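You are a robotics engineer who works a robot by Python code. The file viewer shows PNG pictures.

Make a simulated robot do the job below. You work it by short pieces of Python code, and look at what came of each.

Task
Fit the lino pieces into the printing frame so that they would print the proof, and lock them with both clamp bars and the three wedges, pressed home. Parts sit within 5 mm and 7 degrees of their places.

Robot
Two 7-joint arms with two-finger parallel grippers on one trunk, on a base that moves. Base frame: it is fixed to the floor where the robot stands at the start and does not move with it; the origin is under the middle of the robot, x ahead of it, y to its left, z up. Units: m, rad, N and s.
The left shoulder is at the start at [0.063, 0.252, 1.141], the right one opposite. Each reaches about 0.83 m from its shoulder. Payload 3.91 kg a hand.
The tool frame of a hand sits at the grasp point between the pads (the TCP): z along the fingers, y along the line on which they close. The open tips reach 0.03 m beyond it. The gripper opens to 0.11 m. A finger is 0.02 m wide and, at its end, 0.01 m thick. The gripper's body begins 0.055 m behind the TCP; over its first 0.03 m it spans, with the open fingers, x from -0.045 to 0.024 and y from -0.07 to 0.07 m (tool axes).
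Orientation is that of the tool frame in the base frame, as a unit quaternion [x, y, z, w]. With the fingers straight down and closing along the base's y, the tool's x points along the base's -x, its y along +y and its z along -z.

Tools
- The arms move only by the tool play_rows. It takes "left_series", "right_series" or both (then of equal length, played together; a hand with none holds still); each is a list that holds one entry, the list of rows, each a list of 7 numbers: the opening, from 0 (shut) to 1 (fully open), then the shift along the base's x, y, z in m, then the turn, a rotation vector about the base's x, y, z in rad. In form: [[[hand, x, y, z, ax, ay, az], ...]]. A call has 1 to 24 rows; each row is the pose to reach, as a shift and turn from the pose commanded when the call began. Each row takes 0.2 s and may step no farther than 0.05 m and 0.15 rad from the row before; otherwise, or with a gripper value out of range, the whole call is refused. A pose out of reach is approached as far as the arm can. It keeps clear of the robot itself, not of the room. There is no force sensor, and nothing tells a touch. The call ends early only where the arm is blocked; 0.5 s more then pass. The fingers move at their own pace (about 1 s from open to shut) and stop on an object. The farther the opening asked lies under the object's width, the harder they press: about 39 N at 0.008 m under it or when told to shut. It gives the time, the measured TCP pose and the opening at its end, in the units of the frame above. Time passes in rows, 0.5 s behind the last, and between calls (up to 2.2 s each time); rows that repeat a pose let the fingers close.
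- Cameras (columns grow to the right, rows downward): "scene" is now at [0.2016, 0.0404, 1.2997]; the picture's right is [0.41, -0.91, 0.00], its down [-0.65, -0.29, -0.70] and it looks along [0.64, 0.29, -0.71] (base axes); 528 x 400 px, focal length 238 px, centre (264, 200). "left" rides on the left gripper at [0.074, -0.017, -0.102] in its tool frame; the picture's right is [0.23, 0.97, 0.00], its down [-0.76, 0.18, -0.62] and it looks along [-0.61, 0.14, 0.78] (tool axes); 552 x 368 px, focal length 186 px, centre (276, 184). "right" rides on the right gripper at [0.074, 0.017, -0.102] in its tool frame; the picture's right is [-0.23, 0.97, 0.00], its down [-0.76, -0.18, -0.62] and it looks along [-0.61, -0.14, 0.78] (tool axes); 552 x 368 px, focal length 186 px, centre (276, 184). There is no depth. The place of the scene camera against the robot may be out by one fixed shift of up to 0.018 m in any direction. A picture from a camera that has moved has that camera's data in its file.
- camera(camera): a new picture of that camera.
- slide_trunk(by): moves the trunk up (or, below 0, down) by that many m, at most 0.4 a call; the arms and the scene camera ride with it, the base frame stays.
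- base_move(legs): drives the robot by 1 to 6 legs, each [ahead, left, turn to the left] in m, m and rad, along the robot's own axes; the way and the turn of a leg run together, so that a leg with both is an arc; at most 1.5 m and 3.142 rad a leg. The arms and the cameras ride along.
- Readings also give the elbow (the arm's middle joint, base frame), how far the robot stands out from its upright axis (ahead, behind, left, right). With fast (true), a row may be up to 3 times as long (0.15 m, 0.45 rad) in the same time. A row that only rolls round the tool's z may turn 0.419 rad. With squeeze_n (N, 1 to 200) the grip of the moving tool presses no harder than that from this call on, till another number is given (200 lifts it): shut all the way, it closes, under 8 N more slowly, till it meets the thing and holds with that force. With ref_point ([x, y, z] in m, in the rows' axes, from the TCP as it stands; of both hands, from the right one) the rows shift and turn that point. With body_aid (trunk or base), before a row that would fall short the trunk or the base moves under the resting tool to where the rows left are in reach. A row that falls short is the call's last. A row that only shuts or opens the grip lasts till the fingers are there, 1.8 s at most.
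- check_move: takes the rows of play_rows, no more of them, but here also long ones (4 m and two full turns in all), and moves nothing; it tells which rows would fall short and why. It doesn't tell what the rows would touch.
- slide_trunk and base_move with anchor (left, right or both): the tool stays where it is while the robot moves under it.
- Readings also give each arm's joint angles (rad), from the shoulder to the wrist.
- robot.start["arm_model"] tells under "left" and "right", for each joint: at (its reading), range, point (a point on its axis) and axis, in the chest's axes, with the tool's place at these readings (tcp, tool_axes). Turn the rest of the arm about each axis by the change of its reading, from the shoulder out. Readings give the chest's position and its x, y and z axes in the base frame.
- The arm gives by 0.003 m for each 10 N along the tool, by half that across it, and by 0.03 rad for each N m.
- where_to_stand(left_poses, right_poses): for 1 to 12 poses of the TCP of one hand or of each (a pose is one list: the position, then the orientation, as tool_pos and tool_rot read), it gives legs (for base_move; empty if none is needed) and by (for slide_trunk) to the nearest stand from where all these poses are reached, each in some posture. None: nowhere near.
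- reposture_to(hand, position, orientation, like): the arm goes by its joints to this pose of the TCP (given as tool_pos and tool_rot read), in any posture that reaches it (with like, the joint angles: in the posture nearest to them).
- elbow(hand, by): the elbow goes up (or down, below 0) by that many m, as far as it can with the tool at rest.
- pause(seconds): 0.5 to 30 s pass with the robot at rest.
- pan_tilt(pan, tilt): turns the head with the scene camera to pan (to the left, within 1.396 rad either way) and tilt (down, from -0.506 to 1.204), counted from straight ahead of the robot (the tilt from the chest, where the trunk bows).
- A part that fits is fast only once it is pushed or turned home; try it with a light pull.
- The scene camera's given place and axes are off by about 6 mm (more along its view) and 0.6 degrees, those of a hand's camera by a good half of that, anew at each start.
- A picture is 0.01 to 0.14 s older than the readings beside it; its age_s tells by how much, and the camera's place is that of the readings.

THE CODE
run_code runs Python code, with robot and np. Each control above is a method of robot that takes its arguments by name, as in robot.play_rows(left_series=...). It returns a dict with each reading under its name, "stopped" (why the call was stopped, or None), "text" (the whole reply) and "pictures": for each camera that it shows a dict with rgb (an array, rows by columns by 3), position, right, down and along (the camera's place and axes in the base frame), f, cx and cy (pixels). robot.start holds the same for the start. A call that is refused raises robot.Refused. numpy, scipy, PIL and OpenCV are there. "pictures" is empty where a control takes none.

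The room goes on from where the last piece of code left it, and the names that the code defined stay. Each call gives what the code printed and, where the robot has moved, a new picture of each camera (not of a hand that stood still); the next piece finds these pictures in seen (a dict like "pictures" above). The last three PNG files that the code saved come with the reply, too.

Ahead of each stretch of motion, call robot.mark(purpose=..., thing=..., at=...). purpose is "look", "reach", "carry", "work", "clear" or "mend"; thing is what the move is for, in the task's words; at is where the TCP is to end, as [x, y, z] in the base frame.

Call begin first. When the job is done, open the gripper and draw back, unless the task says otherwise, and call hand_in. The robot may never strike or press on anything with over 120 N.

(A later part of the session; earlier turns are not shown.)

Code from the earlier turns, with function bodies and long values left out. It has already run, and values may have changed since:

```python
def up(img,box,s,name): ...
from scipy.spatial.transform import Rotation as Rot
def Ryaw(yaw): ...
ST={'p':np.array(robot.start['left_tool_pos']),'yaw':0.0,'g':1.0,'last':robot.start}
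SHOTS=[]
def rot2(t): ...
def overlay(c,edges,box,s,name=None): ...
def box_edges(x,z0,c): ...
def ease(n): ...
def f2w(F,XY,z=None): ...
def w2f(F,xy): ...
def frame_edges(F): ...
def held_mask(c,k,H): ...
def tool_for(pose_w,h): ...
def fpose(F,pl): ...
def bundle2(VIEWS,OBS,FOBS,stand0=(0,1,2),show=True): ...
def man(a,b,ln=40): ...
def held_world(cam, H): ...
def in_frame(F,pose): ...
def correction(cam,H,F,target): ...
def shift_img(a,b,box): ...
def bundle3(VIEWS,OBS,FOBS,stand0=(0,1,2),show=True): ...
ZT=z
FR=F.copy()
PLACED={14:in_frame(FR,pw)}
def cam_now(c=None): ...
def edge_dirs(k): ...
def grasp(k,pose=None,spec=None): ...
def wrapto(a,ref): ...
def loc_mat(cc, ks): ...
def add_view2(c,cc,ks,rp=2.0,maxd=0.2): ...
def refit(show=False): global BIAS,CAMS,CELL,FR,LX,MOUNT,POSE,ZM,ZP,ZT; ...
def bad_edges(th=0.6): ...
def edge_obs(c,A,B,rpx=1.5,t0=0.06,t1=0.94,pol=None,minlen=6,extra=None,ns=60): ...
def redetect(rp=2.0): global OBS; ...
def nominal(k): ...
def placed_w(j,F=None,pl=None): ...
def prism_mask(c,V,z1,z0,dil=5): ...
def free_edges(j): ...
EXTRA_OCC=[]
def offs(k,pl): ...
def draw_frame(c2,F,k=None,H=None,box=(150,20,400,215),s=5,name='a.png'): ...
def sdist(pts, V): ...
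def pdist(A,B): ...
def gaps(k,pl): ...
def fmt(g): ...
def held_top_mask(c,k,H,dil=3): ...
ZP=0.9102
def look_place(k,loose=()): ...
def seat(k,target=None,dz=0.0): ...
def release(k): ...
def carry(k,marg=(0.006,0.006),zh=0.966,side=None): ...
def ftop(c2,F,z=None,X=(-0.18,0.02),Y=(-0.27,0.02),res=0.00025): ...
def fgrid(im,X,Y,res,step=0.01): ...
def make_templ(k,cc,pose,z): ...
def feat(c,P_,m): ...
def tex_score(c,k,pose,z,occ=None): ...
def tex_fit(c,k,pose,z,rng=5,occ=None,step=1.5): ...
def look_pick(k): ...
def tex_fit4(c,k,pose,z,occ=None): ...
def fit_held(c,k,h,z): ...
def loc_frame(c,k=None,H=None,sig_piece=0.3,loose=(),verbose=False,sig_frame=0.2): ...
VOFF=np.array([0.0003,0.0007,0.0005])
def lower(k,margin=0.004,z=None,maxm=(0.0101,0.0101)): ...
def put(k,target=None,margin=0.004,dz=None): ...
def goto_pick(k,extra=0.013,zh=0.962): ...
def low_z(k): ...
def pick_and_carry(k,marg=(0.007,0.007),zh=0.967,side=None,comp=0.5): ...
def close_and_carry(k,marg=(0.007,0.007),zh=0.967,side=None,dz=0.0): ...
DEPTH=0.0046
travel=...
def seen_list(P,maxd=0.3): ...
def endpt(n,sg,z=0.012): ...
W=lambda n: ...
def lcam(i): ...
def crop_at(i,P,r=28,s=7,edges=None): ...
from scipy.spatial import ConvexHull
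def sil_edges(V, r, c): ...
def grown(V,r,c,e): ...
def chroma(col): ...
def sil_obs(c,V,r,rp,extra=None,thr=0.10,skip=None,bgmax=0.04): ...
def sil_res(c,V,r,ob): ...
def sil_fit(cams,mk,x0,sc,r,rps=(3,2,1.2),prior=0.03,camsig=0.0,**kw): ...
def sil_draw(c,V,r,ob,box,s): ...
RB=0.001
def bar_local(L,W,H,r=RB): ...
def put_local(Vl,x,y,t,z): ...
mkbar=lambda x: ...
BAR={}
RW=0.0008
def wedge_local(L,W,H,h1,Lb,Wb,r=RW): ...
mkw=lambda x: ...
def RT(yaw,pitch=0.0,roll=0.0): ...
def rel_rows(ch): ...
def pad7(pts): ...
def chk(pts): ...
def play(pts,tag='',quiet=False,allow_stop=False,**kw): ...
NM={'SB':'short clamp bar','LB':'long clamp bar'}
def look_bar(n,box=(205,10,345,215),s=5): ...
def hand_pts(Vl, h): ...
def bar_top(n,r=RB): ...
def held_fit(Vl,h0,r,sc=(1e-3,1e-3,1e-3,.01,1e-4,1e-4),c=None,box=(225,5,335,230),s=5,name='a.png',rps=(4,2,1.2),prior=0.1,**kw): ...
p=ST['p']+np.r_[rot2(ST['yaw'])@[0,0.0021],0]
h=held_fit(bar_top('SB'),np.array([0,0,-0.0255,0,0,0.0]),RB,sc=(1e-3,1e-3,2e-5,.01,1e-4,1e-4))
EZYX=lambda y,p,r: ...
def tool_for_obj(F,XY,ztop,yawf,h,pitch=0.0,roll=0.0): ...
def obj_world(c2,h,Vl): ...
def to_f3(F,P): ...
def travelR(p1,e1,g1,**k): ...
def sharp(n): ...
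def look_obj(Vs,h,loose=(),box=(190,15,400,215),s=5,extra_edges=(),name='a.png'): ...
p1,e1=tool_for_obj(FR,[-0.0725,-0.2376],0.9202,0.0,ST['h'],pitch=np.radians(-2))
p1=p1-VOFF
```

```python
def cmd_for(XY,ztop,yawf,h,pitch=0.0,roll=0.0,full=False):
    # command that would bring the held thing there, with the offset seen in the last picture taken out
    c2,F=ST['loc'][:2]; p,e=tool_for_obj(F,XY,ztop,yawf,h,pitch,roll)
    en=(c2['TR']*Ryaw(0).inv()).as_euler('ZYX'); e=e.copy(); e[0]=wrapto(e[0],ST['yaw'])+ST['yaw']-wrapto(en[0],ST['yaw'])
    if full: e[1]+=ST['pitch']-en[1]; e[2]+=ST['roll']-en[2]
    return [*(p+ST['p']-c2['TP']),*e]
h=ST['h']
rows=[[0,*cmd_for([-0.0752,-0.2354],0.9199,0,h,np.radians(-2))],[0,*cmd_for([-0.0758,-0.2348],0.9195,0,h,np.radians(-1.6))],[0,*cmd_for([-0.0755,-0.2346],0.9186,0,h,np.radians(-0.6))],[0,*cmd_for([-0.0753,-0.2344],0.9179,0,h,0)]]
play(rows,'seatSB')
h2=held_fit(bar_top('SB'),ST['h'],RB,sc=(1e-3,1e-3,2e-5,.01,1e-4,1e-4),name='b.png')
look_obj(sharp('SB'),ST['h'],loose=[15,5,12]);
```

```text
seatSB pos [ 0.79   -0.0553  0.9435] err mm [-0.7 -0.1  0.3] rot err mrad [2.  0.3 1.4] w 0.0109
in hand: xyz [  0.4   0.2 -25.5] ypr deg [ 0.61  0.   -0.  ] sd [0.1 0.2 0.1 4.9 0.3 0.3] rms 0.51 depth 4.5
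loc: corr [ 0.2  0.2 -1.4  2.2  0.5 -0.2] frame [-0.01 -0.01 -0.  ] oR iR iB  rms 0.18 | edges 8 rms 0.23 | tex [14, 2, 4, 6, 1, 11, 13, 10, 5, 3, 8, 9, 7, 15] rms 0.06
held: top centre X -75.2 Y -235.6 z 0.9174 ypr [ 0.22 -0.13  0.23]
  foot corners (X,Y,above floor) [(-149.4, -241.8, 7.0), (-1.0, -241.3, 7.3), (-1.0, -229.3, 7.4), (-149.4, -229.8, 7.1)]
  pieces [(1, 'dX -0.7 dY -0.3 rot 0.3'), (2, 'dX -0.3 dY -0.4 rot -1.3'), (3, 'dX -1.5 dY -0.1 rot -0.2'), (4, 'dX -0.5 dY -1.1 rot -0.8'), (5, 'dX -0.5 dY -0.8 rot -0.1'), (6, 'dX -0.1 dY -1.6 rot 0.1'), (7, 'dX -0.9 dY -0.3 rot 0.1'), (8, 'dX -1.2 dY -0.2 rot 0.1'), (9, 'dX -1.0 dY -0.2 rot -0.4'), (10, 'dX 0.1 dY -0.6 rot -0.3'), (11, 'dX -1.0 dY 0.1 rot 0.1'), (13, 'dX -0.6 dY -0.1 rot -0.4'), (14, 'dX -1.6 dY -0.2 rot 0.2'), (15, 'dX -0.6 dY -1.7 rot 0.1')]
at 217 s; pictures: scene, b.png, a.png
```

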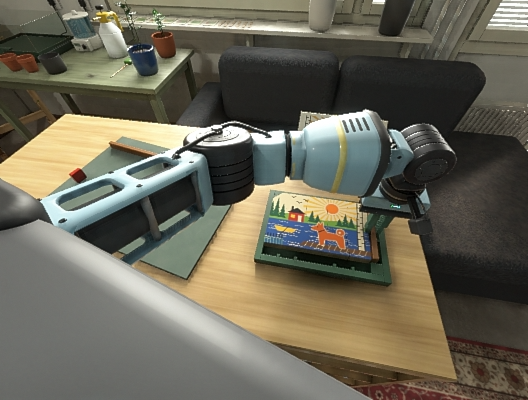

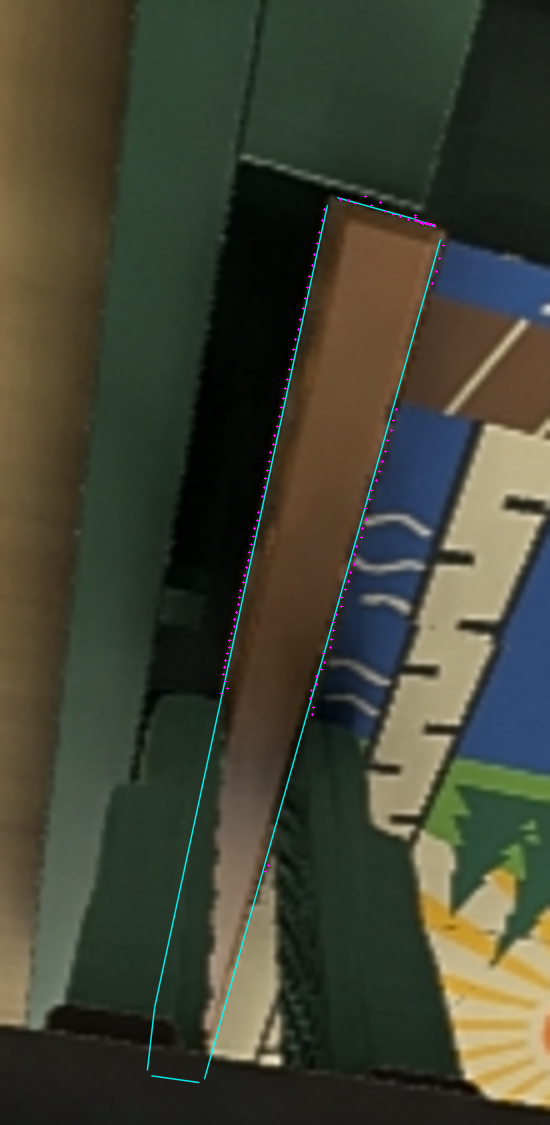

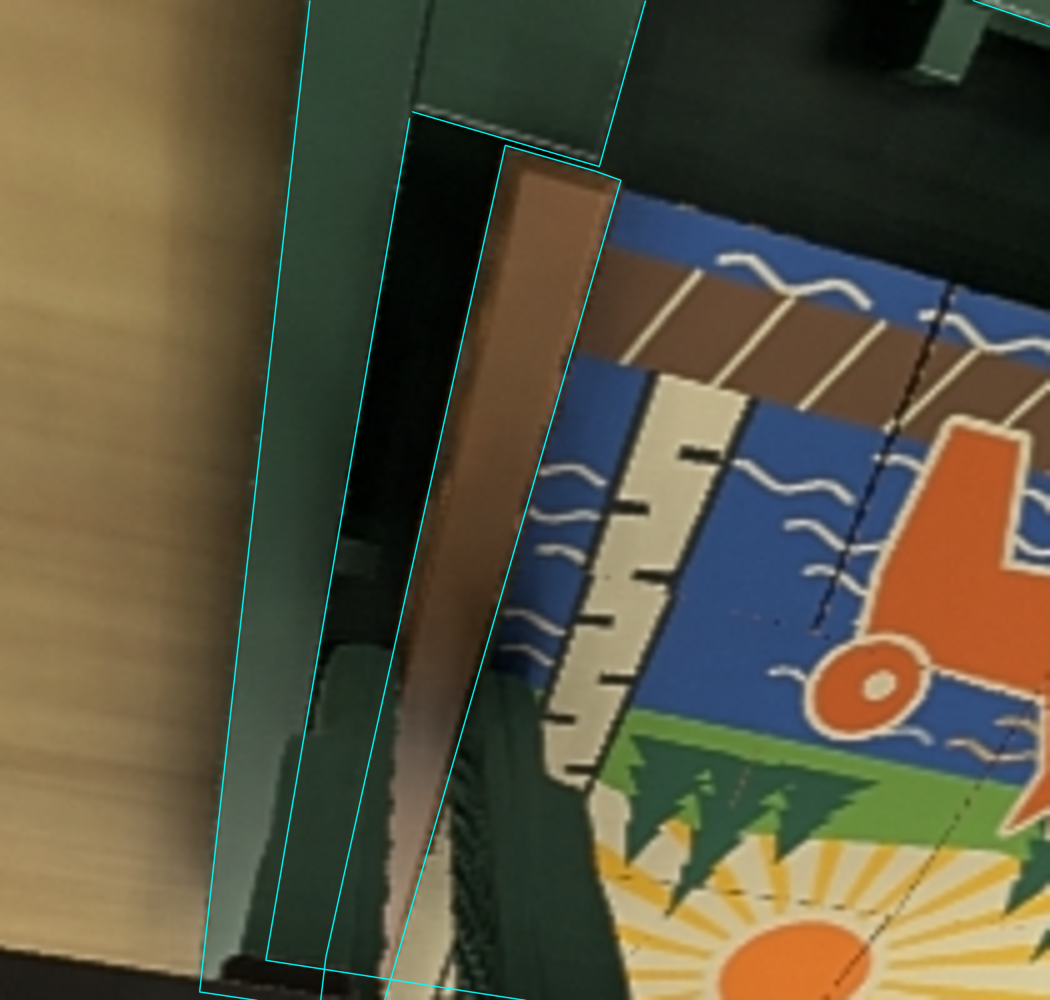

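```python
c=cmd_for([-0.0752,-0.2343],0.9175,-0.002,h,0)
play([[0,*c]],'touchSB',quiet=True)
robot.mark(purpose="clear",thing=NM['SB'],at=(ST['p']+[0,0,0.03]).tolist())
play([[0.021/0.11,*c]],'relSB')
INF={}   # bars and wedges in the frame: X,Y,yaw,dz
def occ_update():
    EXTRA_OCC.clear()
    for n,x in INF.items():
        L,W,H=BAR[n][3:6] if n in BAR else (0.030,0.012,0.034)
        EXTRA_OCC.append((put_local(bar_local(L+0.002,W+0.002,H,0),x[0],x[1],x[2],0)[:4,:2],ZP-0.02+H+x[3],ZP-0.02))
INF['SB']=np.array([-0.0752,-0.2344,0,0]); occ_update()
def inf_verts(n,F,x=None,r=None):
    x=INF[n] if x is None else x
    Vl=bar_local(*BAR[n][3:6],r=RB if r is None else r) if n in BAR else wedge_local(*WSH,r=RW if r is None else r)
    V=put_local(Vl,x[0],x[1],x[2],ZP-0.02+x[3]); return np.c_[f2w(F,V[:,:2]),V[:,2]]
c2,F,PL,seenj=loc_frame(SHOTS[-1],loose=[15,5,12]); PLACED.update(PL); ST['loc']=(c2,F,None,None)
print([(j,offs(j,PL[j])) for j in seenj])
V=inf_verts('SB',F,r=0); overlay(c2,box_edges(np.r_[f2w(F,INF['SB'][:2]),F[2]+INF['SB'][2],0.1484,0.012,0.012,0.02,0],ZP-0.02,c2),(190,15,400,215),5,'a.png')
up(SHOTS[-1]['rgb'],(190,15,400,215),5,'b.png')
```

```text
relSB pos [ 0.789  -0.0544  0.9428] err mm [-1.4 -0.6 -0.5] rot err mrad [ 2.   0.3 -3. ] w 0.0212
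loc: corr [ 0.7  0.4 -0.3  1.7 -0.  -0.3] frame [-0.03 -0.02 -0.02] oR oB iR iB  rms 0.37 | edges 8 rms 0.22 | tex [14, 2, 4, 1, 11, 13, 10, 5, 3, 8, 9, 7, 15] rms 0.06
[(1, 'dX -0.7 dY -0.3 rot 0.3'), (2, 'dX -0.3 dY -0.4 rot -1.3'), (3, 'dX -1.5 dY -0.1 rot -0.2'), (4, 'dX -0.5 dY -1.1 rot -0.8'), (5, 'dX -0.4 dY -0.9 rot -0.2'), (7, 'dX -0.9 dY -0.4 rot 0.0'), (8, 'dX -1.3 dY -0.2 rot 0.0'), (9, 'dX -1.0 dY -0.2 rot -0.3'), (10, 'dX 0.1 dY -0.6 rot -0.3'), (11, 'dX -1.0 dY 0.1 rot 0.1'), (13, 'dX -0.6 dY -0.1 rot -0.4'), (14, 'dX -1.5 dY -0.3 rot 0.2'), (15, 'dX -0.7 dY -1.6 rot 0.1')]
at 218 s; pictures: scene, left, a.png, b.png
```

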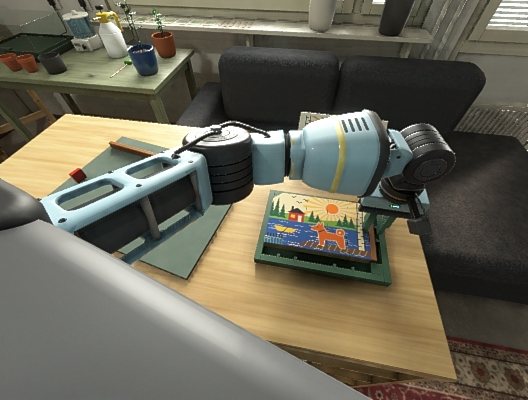

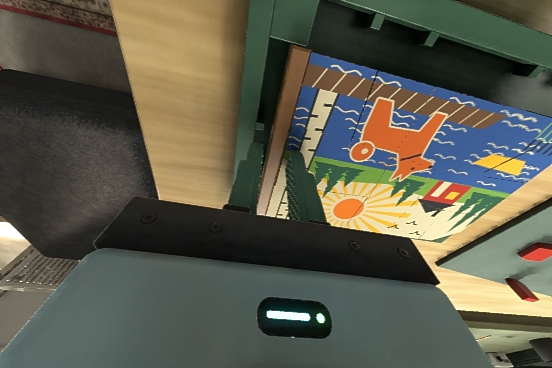

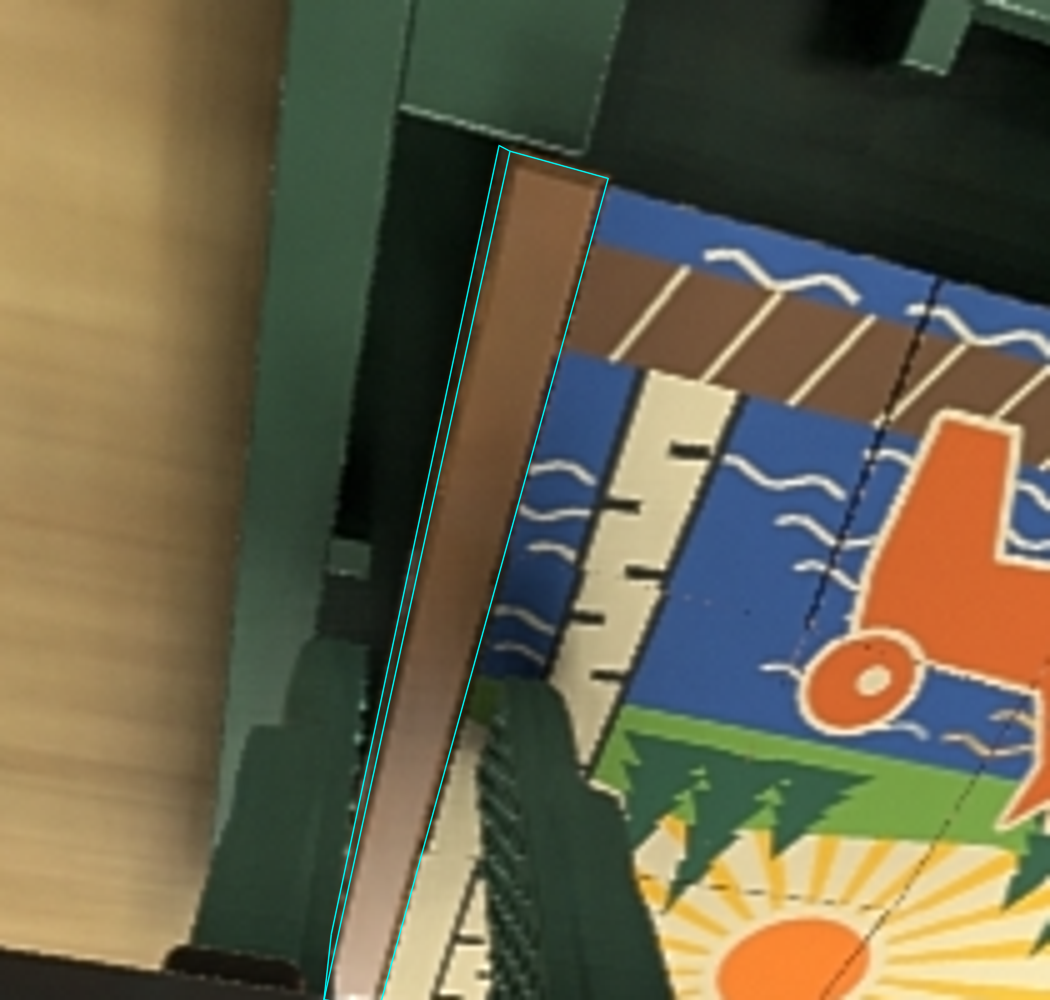

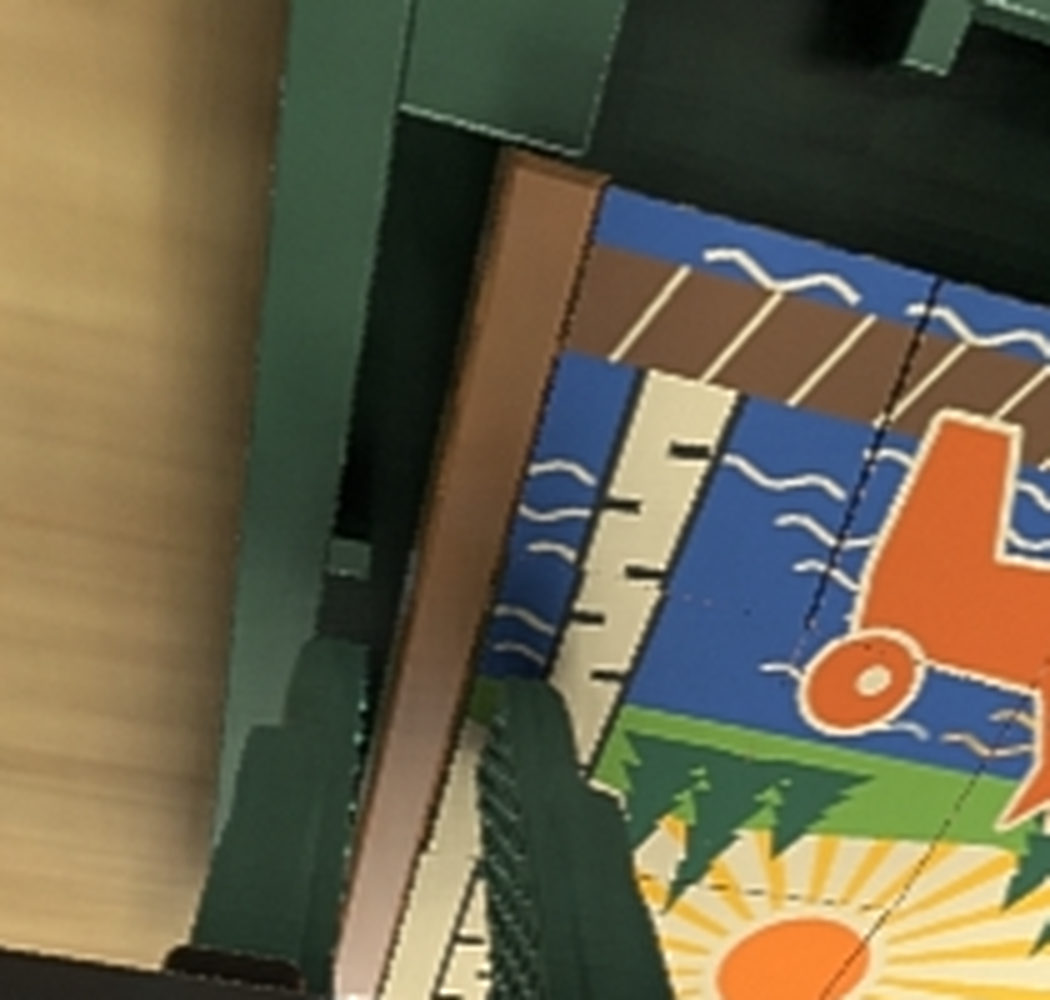

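```python
b=BAR['LB']; b[2]=b[2]-np.pi if b[2]>0 else b[2]
u=np.array([np.cos(b[2]),np.sin(b[2])]); gL=b[:2]-0.027*u; print(gL,np.degrees(b[2]))
rows=travel([*gL,0.962],b[2],0.028/0.11,side=(-0.02,0)); print(len(rows)); 
t=chk(rows[:24]); print(t); print(chk([rows[3],rows[len(rows)//2],rows[-1],[0.25,*gL,0.934,b[2]]]))
```

```text
[0.7759952  0.66507796] -85.14118628016595
24
every row is in reach
every row is in reach
at 218 s; pictures: scene
```

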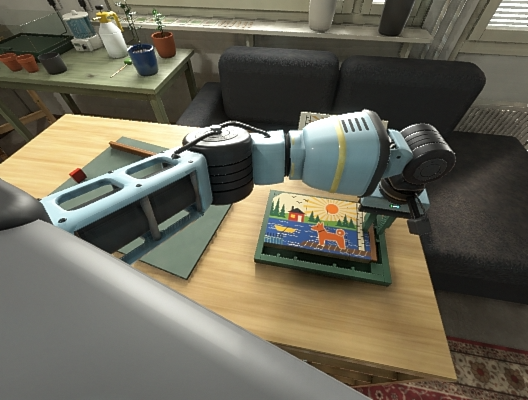

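```python
robot.mark(purpose="reach",thing=NM['LB'],at=[*map(float,gL),float(ZT+0.03-DEPTH)])
play(rows,'hoverLB'); print(ST['r']['left_joint angles'])
xb,ccb=look_bar('LB',box=(205,0,345,215))
```

```text
hoverLB pos [0.7771 0.6653 0.9614] err mm [ 1.1  0.2 -0.6] rot err mrad [-4.3  1.2  1.5] w 0.0268
[1.616, 1.019, -1.307, 0.634, 1.456, -1.501, -1.883]
LB moved [0.6 0.3] 0.2 dz 0.0 sd [0.12 0.09 1.68 0.39] rms 0.28
at 223 s; pictures: scene, left, a.png
```

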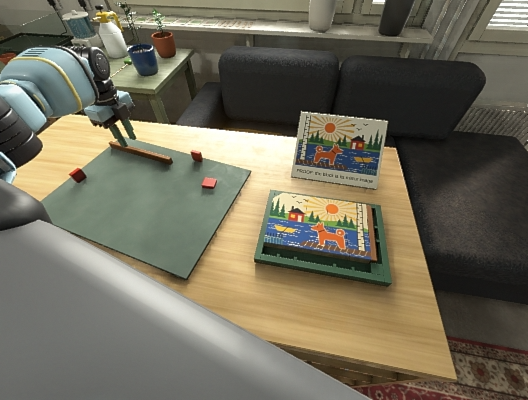

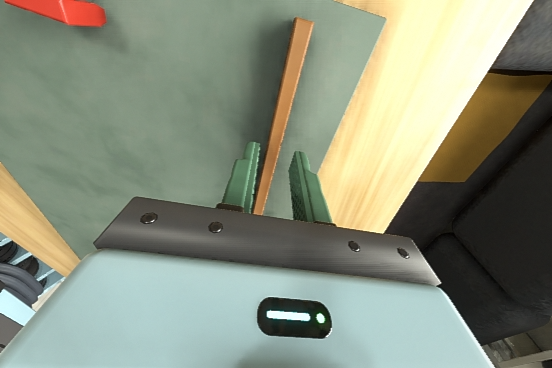

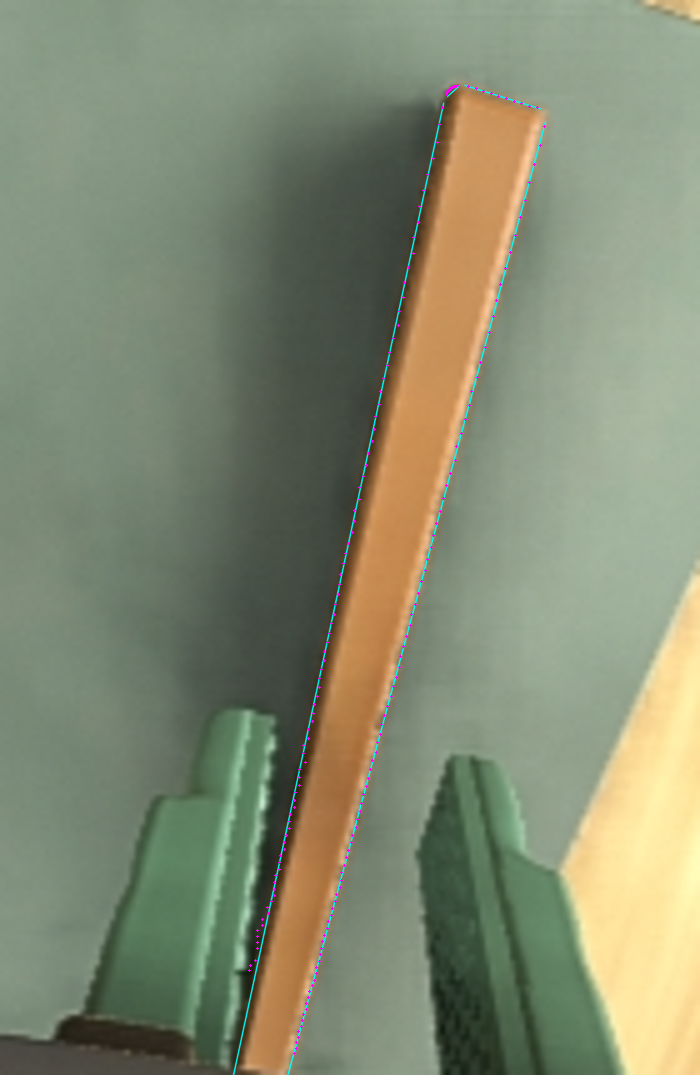

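```python
u=np.array([np.cos(xb[2]),np.sin(xb[2])]); gL=xb[:2]-0.029*u
p=np.r_[gL+0.5*(ST['p'][:2]-ccb['TP'][:2]),ZT+0.03-DEPTH-0.0003]; yw=xb[2]; go=ST['g']
play([[go,p[0],p[1],p[2]+0.016,yw],[go,p[0],p[1],p[2]+0.005,yw],[go,*p,yw]],'atLB')
ztop=ZT-cam_now()['TP'][2]
h=held_fit(bar_top('LB'),np.array([0.029,0,ztop,0,0,0.0]),RB,sc=(1e-3,1e-3,2e-5,.01,1e-4,1e-4),box=(225,0,335,225))
```

```text
atLB pos [0.7743 0.6679 0.9339] err mm [-1.6  0.6 -0.1] rot err mrad [-4.3  1.2 -2. ] w 0.0268
in hand: xyz [ 28.8   1.1 -25.2] ypr deg [0.09 0.   0.  ] sd [0.1 0.1 0.1 1.9 0.3 0.3] rms 0.44 depth 4.8
at 224 s; pictures: scene, left, a.png
```

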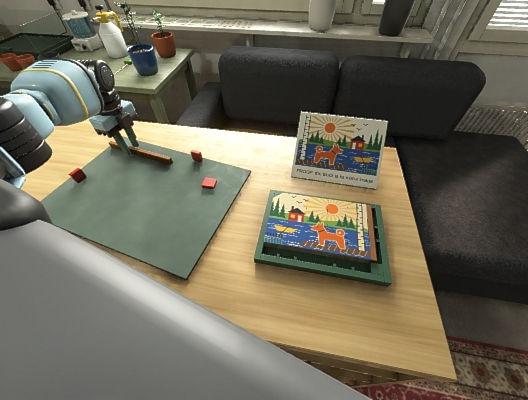

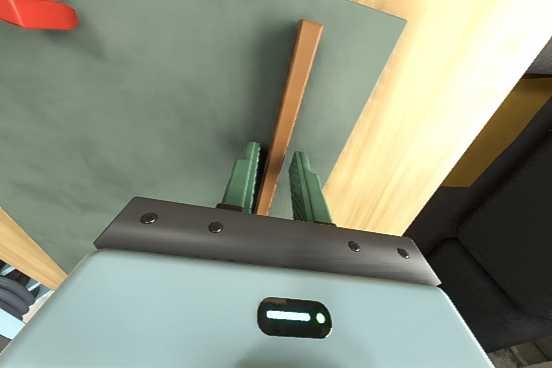

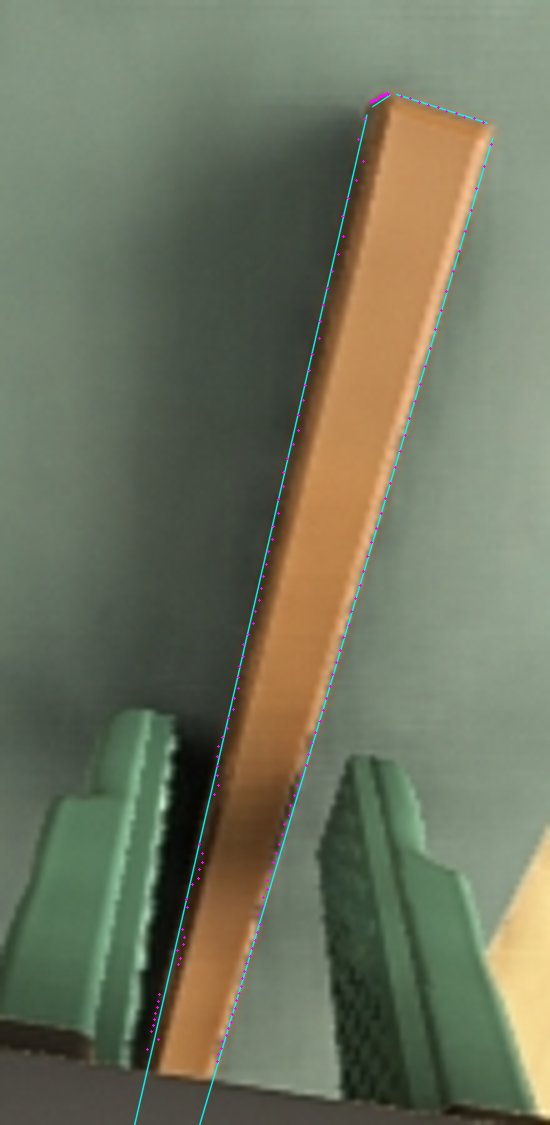

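```python
p=ST['p']+np.r_[rot2(ST['yaw'])@[0,0.0008],0]
play([[0.021/0.11,*p,ST['yaw']],[0,*p,ST['yaw']]],'closedLB',squeeze_n=28)
cc=cam_now(); en=(cc['TR']*Ryaw(0).inv()).as_euler('ZYX')
h=held_fit(bar_top('LB'),np.array([0.029,0,ZT-cc['TP'][2]+0.029*en[1],0,-en[1],0.0]),RB,sc=(1e-3,1e-3,2e-5,.01,1e-4,1e-4),box=(225,0,335,225),name='c.png')
assert 0.009<SHOTS[-1]['w']<0.013 and abs(h[1])<0.001 and abs(h[3])<0.02
ST['h']=h.copy()
p1,e1=tool_for_obj(FR,[-0.1582,-0.1178],0.9450,-np.pi/2,ST['h'],pitch=np.radians(-1.6))
robot.mark(purpose="carry",thing=NM['LB'],at=[*map(float,tool_for_obj(FR,[-0.1548,-0.115],0.918,-np.pi/2,ST['h'])[0])])
play(travelR(p1,e1,0,v=0.035),'overLB')
h2=held_fit(bar_top('LB'),ST['h'],RB,sc=(1e-3,1e-3,2e-5,.01,1e-4,1e-4),box=(225,0,335,225),name='b.png')
look_obj(sharp('LB'),ST['h'],box=(200,0,410,200));
```

```text
closedLB pos [0.7768 0.6678 0.9348] err mm [0.1 0.4 0.8] rot err mrad [-4.3  1.2 -2. ] w 0.0110
in hand: xyz [ 28.7   0.5 -25.9] ypr deg [ 0.15  0.19 -0.  ] sd [0.1 0.2 0.1 2.1 0.3 0.3] rms 0.28 depth 4.1
overLB pos [0.6729 0.0677 0.9706] err mm [0.5 1.3 0.6] rot err mrad [-6.   0.6  3.1] w 0.0110
in hand: xyz [ 28.6   0.9 -25.9] ypr deg [ 0.62  0.19 -0.  ] sd [0.1 0.6 0.1 6.4 0.3 0.3] rms 0.62 depth 4.1
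loc: corr [ 0.2  0.3 -0.6  0.4 -1.1 -0.5] frame [-0.01 -0.02  0.03] oT oB oL iB  rms 0.37 | edges 8 rms 0.14 | tex [14, 2, 4, 6, 1, 11, 13, 10, 3, 8] rms 0.05
held: top centre X -156.2 Y -116.5 z 0.9460 ypr [-8.997e+01 -1.930e+00  3.000e-02]
  foot corners (X,Y,above floor) [(-162.3, -3.0, 32.0), (-162.1, -231.3, 39.7), (-150.1, -231.3, 39.7), (-150.3, -3.0, 32.0)]
  pieces [(1, 'dX -0.7 dY -0.3 rot 0.5'), (2, 'dX -0.4 dY -0.5 rot -1.3'), (3, 'dX -1.5 dY -0.3 rot -0.2'), (4, 'dX -0.5 dY -1.2 rot -0.8'), (6, 'dX -0.1 dY -1.7 rot 0.1'), (8, 'dX -1.4 dY -0.4 rot 0.0'), (10, 'dX 0.1 dY -0.7 rot -0.3'), (11, 'dX -1.1 dY -0.0 rot 0.1'), (13, 'dX -0.7 dY -0.2 rot -0.4'), (14, 'dX -0.8 dY -0.3 rot -0.2')]
at 231 s; pictures: scene, left, c.png, b.png, a.png
```

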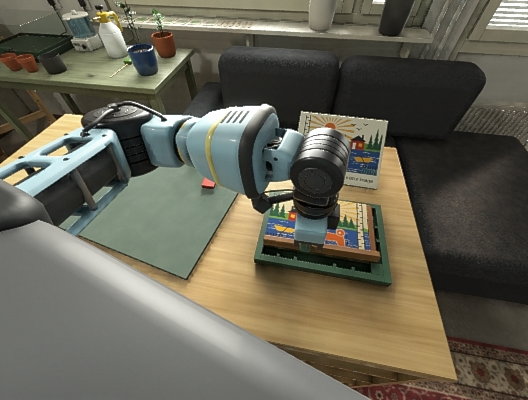

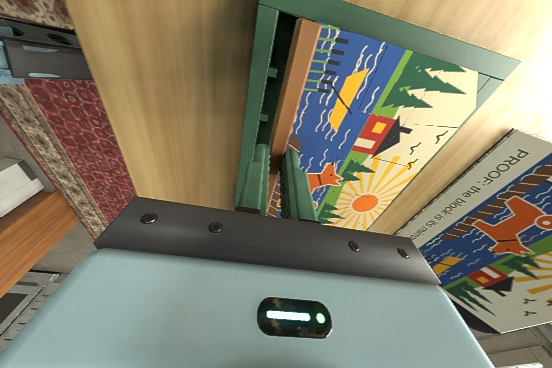

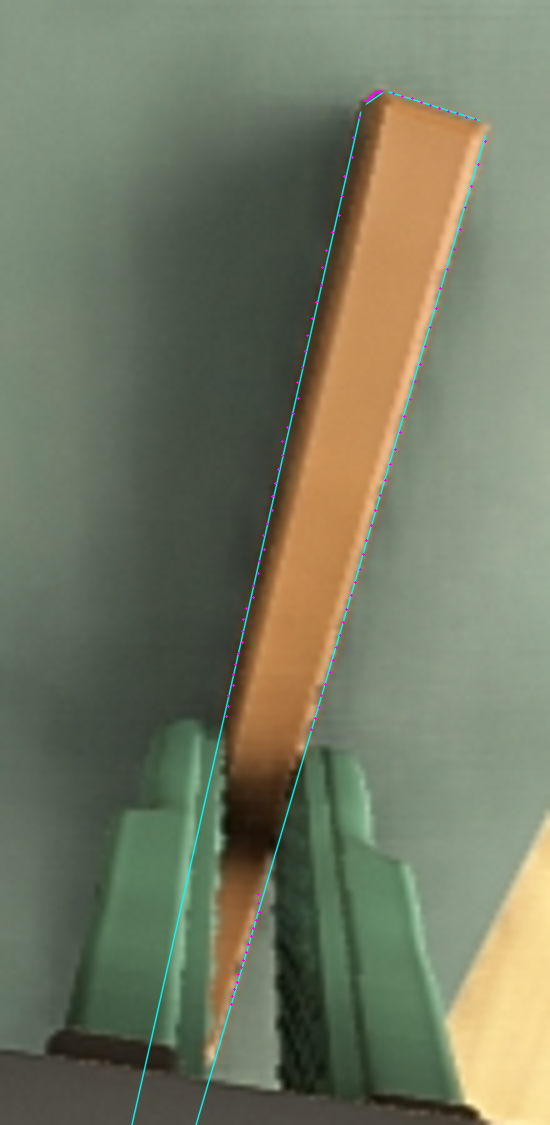

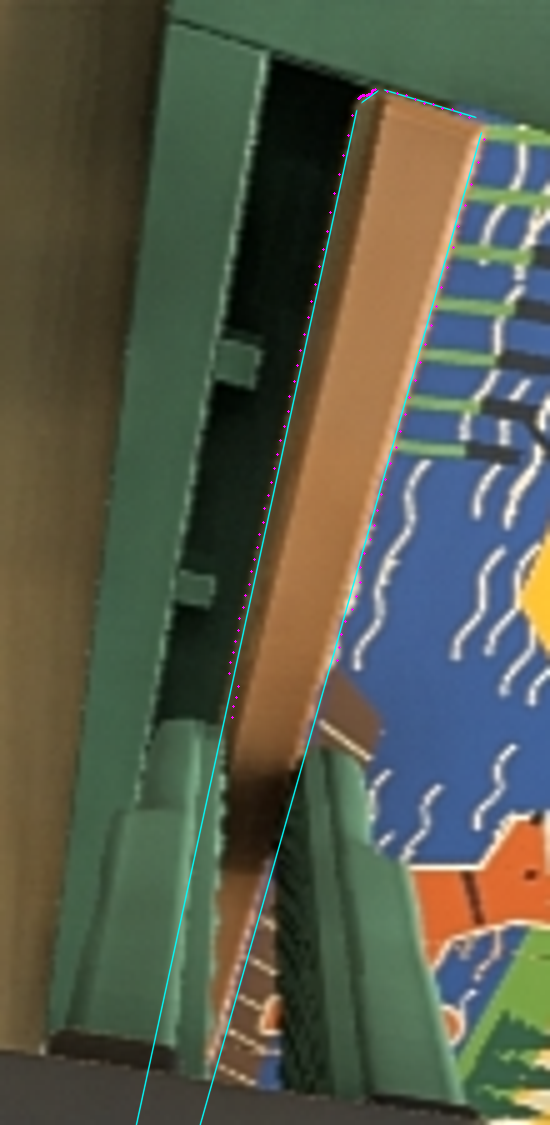

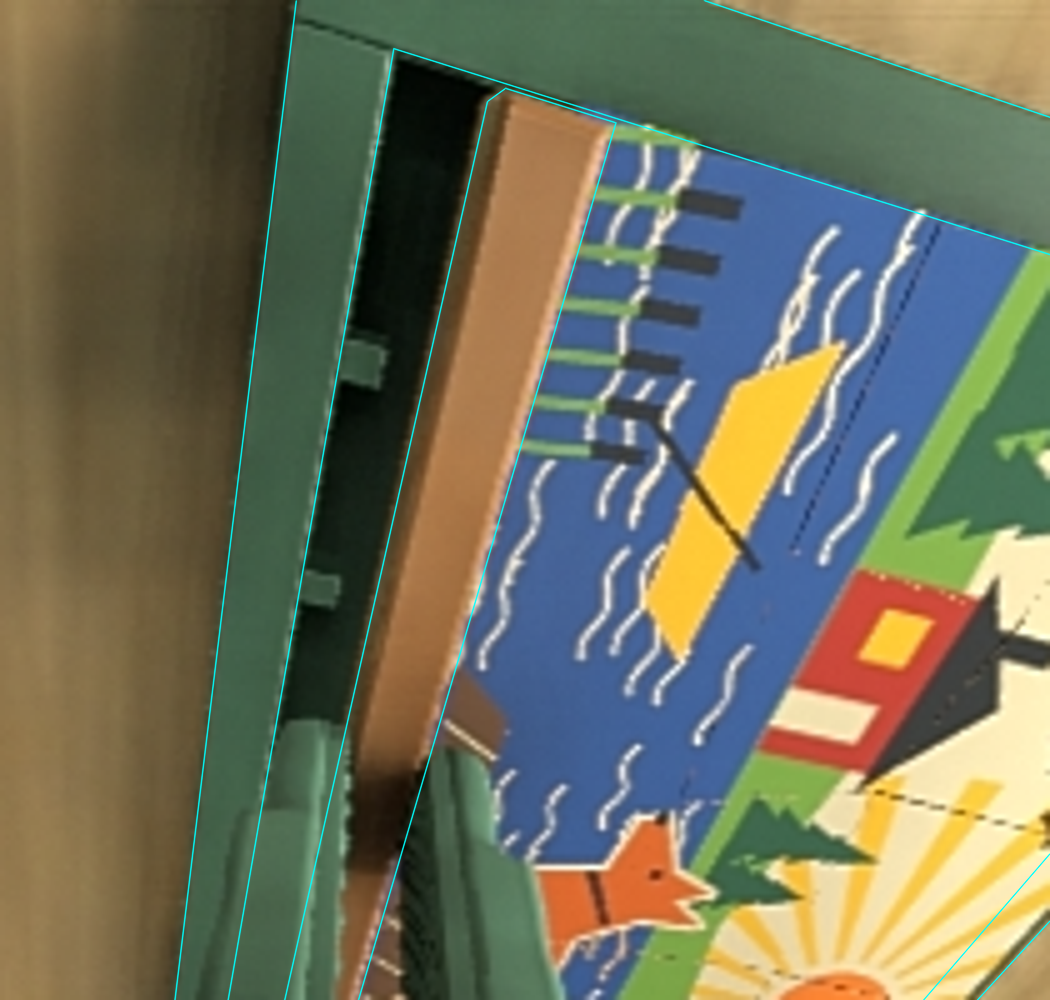

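```python
h=ST['h']; args=([-0.1583,-0.1178],0.9206,-np.pi/2,h,np.radians(-1.6))
p1,e1=tool_for_obj(FR,*args); a=np.r_[p1-VOFF,e1]; b_=np.array(cmd_for(*args)); c=(a+b_)/2; print(np.round((b_-a)*1000,1))
play([[0,c[0],c[1],c[2]+dz,*c[3:]] for dz in (0.016,0.010,0.004,0)],'lowLB')
h2=held_fit(bar_top('LB'),ST['h'],RB,sc=(1e-3,1e-3,2e-5,.01,1e-4,1e-4),name=None)
look_obj(sharp('LB'),ST['h'],box=(200,0,410,200));
```

```text
[-1.2 -1.2 -0.4 -0.6  0.   0. ]
lowLB pos [0.6707 0.0655 0.9441] err mm [-0.6  0.4 -0.8] rot err mrad [-7.2 -1.1  0.6] w 0.0110
in hand: xyz [ 28.2   1.  -25.9] ypr deg [ 0.07  0.19 -0.  ] sd [0.1 0.2 0.1 2.3 0.3 0.3] rms 0.55 depth 4.1
loc: corr [ 0.8  0.5 -0.7 -0.  -1.3  0.1] frame [-0.03 -0.02 -0.01] oB oL iB  rms 0.33 | edges 11 rms 0.16 | tex [14, 2, 4, 6, 1, 11, 13, 3, 8] rms 0.09
held: top centre X -158.7 Y -117.7 z 0.9194 ypr [-8.998e+01 -2.010e+00  3.000e-02]
  foot corners (X,Y,above floor) [(-164.7, -4.3, 5.1), (-164.6, -232.6, 13.2), (-152.6, -232.6, 13.2), (-152.7, -4.3, 5.2)]
  pieces [(1, 'dX -0.8 dY -0.4 rot 0.2'), (2, 'dX -0.5 dY -0.5 rot -1.3'), (3, 'dX -1.7 dY -0.3 rot -0.0'), (4, 'dX -0.6 dY -1.1 rot -0.6'), (6, 'dX -0.1 dY -1.7 rot 0.1'), (8, 'dX -1.3 dY -0.5 rot -0.0'), (9, 'dX -1.0 dY -0.2 rot -0.4'), (11, 'dX -1.1 dY -0.0 rot 0.1'), (13, 'dX -0.6 dY -0.2 rot -0.4'), (14, 'dX -0.9 dY -0.3 rot -0.1')]
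at 232 s; pictures: scene, left, a.png
```

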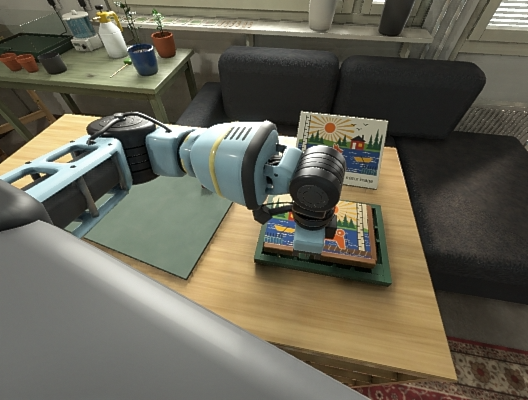

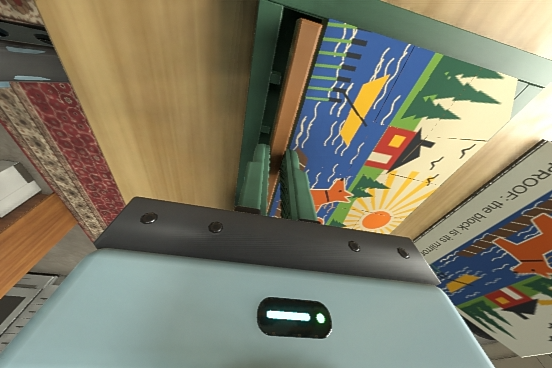

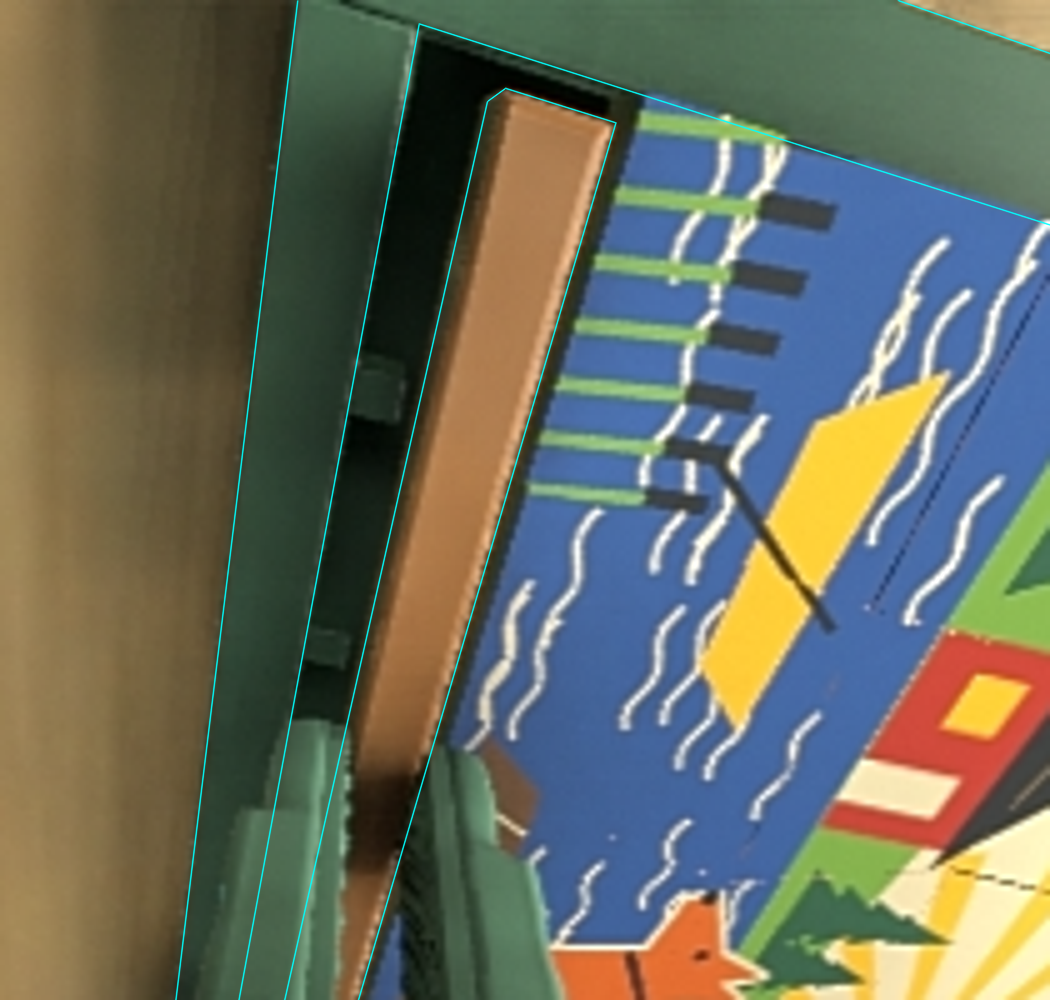

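```python
h=ST['h']; Y9=-np.pi/2
rows=[[0,*cmd_for([-0.1568,-0.1152],0.9200,Y9,h,np.radians(-2),full=True)],[0,*cmd_for([-0.1558,-0.1142],0.9198,Y9,h,np.radians(-1.7),full=True)],[0,*cmd_for([-0.1553,-0.1144],0.9186,Y9,h,np.radians(-0.8),full=True)],[0,*cmd_for([-0.1549,-0.1147],0.9176,Y9,h,0,full=True)]]
print(np.round(rows,4))
play(rows,'seatLB')
h2=held_fit(bar_top('LB'),ST['h'],RB,sc=(1e-3,1e-3,2e-5,.01,1e-4,1e-4),name=None)
look_obj(sharp('LB'),ST['h'],box=(200,0,410,200),loose=[3,8,9]);
```

```text
[[ 0.0000e+00  6.7250e-01  6.8000e-02  9.4550e-01 -1.3137e+00 -3.1000e-02
  -5.0000e-04]
 [ 0.0000e+00  6.7330e-01  6.9100e-02  9.4550e-01 -1.3137e+00 -2.5700e-02
  -5.0000e-04]
 [ 0.0000e+00  6.7390e-01  6.8600e-02  9.4480e-01 -1.3137e+00 -1.0000e-02
  -5.0000e-04]
 [ 0.0000e+00  6.7440e-01  6.8100e-02  9.4420e-01 -1.3137e+00  3.9000e-03
  -6.0000e-04]]
seatLB pos [0.6732 0.0676 0.9438] err mm [-1.2 -0.5 -0.4] rot err mrad [0.4 0.4 1.1] w 0.0110
in hand: xyz [ 28.7   0.6 -25.9] ypr deg [ 0.44  0.19 -0.  ] sd [0.1 0.2 0.1 2.5 0.3 0.3] rms 0.50 depth 4.1
loc: corr [ 0.7  0.9 -0.7  0.4 -1.7 -0.1] frame [-0.03 -0.04  0.01] oB oL iB  rms 0.29 | edges 7 rms 0.18 | tex [14, 2, 4, 1, 11, 13, 3, 8] rms 0.07
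held: top centre X -155.3 Y -114.6 z 0.9179 ypr [-90.    0.4   0.1]
  foot corners (X,Y,above floor) [(-161.2, -0.3, 8.5), (-161.2, -228.7, 6.9), (-149.2, -228.7, 6.9), (-149.2, -0.3, 8.5)]
  pieces [(1, 'dX -0.8 dY -0.4 rot 0.1'), (2, 'dX -0.5 dY -0.5 rot -1.2'), (3, 'dX -1.4 dY -0.4 rot -0.1'), (4, 'dX -0.6 dY -1.2 rot -0.7'), (8, 'dX -1.5 dY -0.5 rot 0.1'), (11, 'dX -1.1 dY -0.2 rot 0.1'), (13, 'dX -0.7 dY -0.3 rot -0.4'), (14, 'dX -0.8 dY -0.3 rot -0.0')]
at 233 s; pictures: scene, left, a.png
```

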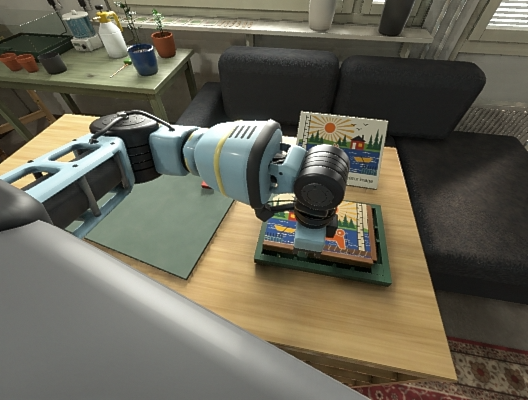

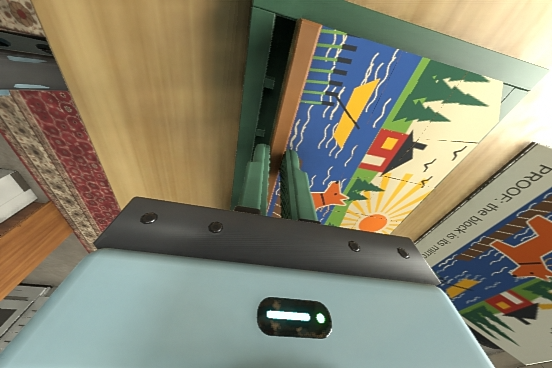

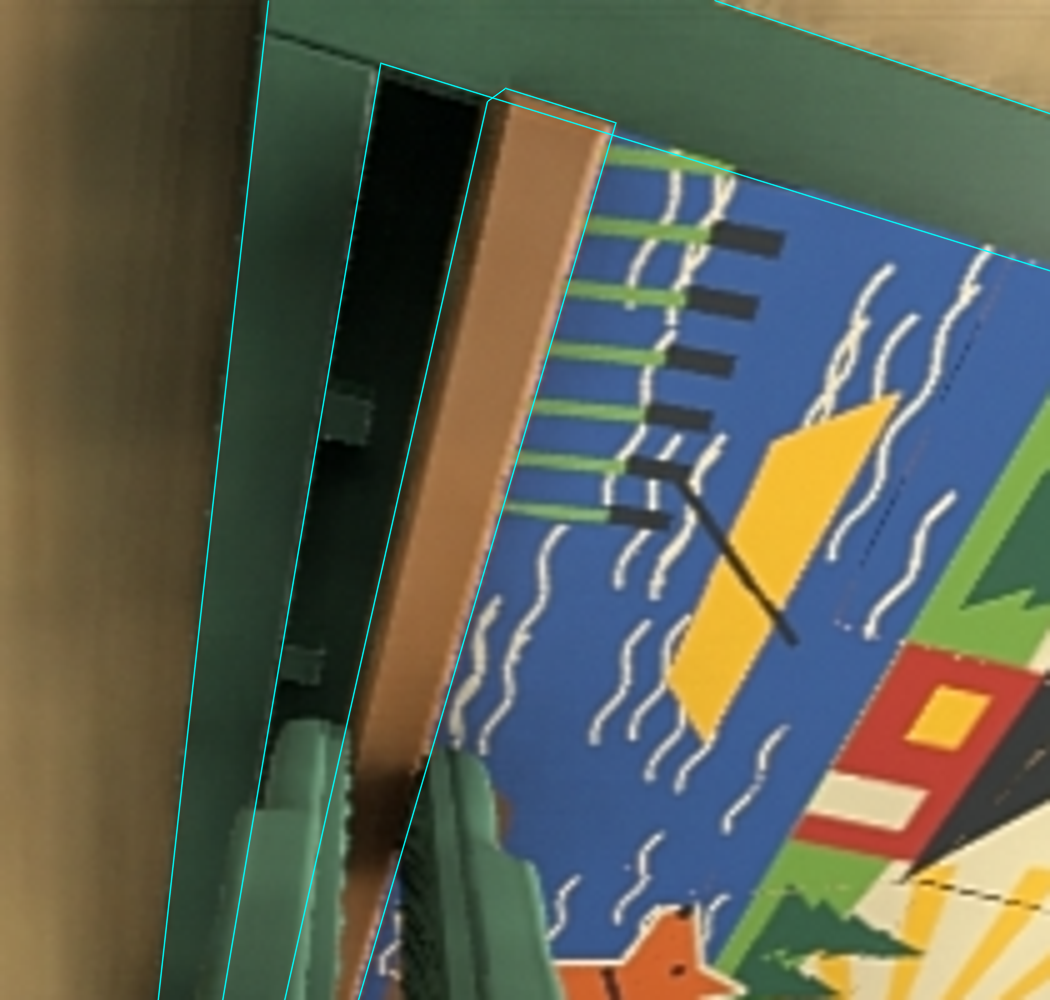

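```python
robot.mark(purpose="clear",thing=NM['LB'],at=(ST['p']+[0,0,0.03]).tolist())
play([[0.021/0.11,*ST['p'],ST['yaw'],ST['pitch'],ST['roll']]],'relLB')
INF['LB']=np.array([-0.1553,-0.1146,-np.pi/2,0]); occ_update()
c2,F,PL,seenj=loc_frame(SHOTS[-1],loose=[3,8]); PLACED.update(PL); ST['loc']=(c2,F,None,None)
print([(j,offs(j,PL[j])) for j in seenj])
overlay(c2,box_edges(np.r_[f2w(F,INF['LB'][:2]),F[2]+INF['LB'][2],0.2284,0.012,0.012,0.02,0],ZP-0.02,c2),(200,0,410,220),5,'a.png')
up(robot.camera(camera='scene')['pictures']['scene']['rgb'],(240,180,410,300),7,'b.png')
```

```text
relLB pos [0.6731 0.0677 0.9438] err mm [-1.3 -0.4 -0.4] rot err mrad [0.4 0.4 1.1] w 0.0211
loc: corr [ 0.7  0.9 -0.7  0.5 -1.8 -0.6] frame [-0.03 -0.04  0.04] oB oL iB  rms 0.18 | edges 7 rms 0.17 | tex [14, 2, 4, 1, 11, 13, 3, 8] rms 0.07
[(1, 'dX -0.8 dY -0.4 rot 0.0'), (2, 'dX -0.5 dY -0.6 rot -1.2'), (3, 'dX -1.4 dY -0.4 rot -0.2'), (4, 'dX -0.6 dY -1.3 rot -0.7'), (8, 'dX -1.5 dY -0.5 rot 0.0'), (11, 'dX -1.1 dY -0.2 rot 0.1'), (13, 'dX -0.7 dY -0.4 rot -0.4'), (14, 'dX -0.8 dY -0.3 rot 0.0')]
at 234 s; pictures: scene, left, a.png, b.png
```

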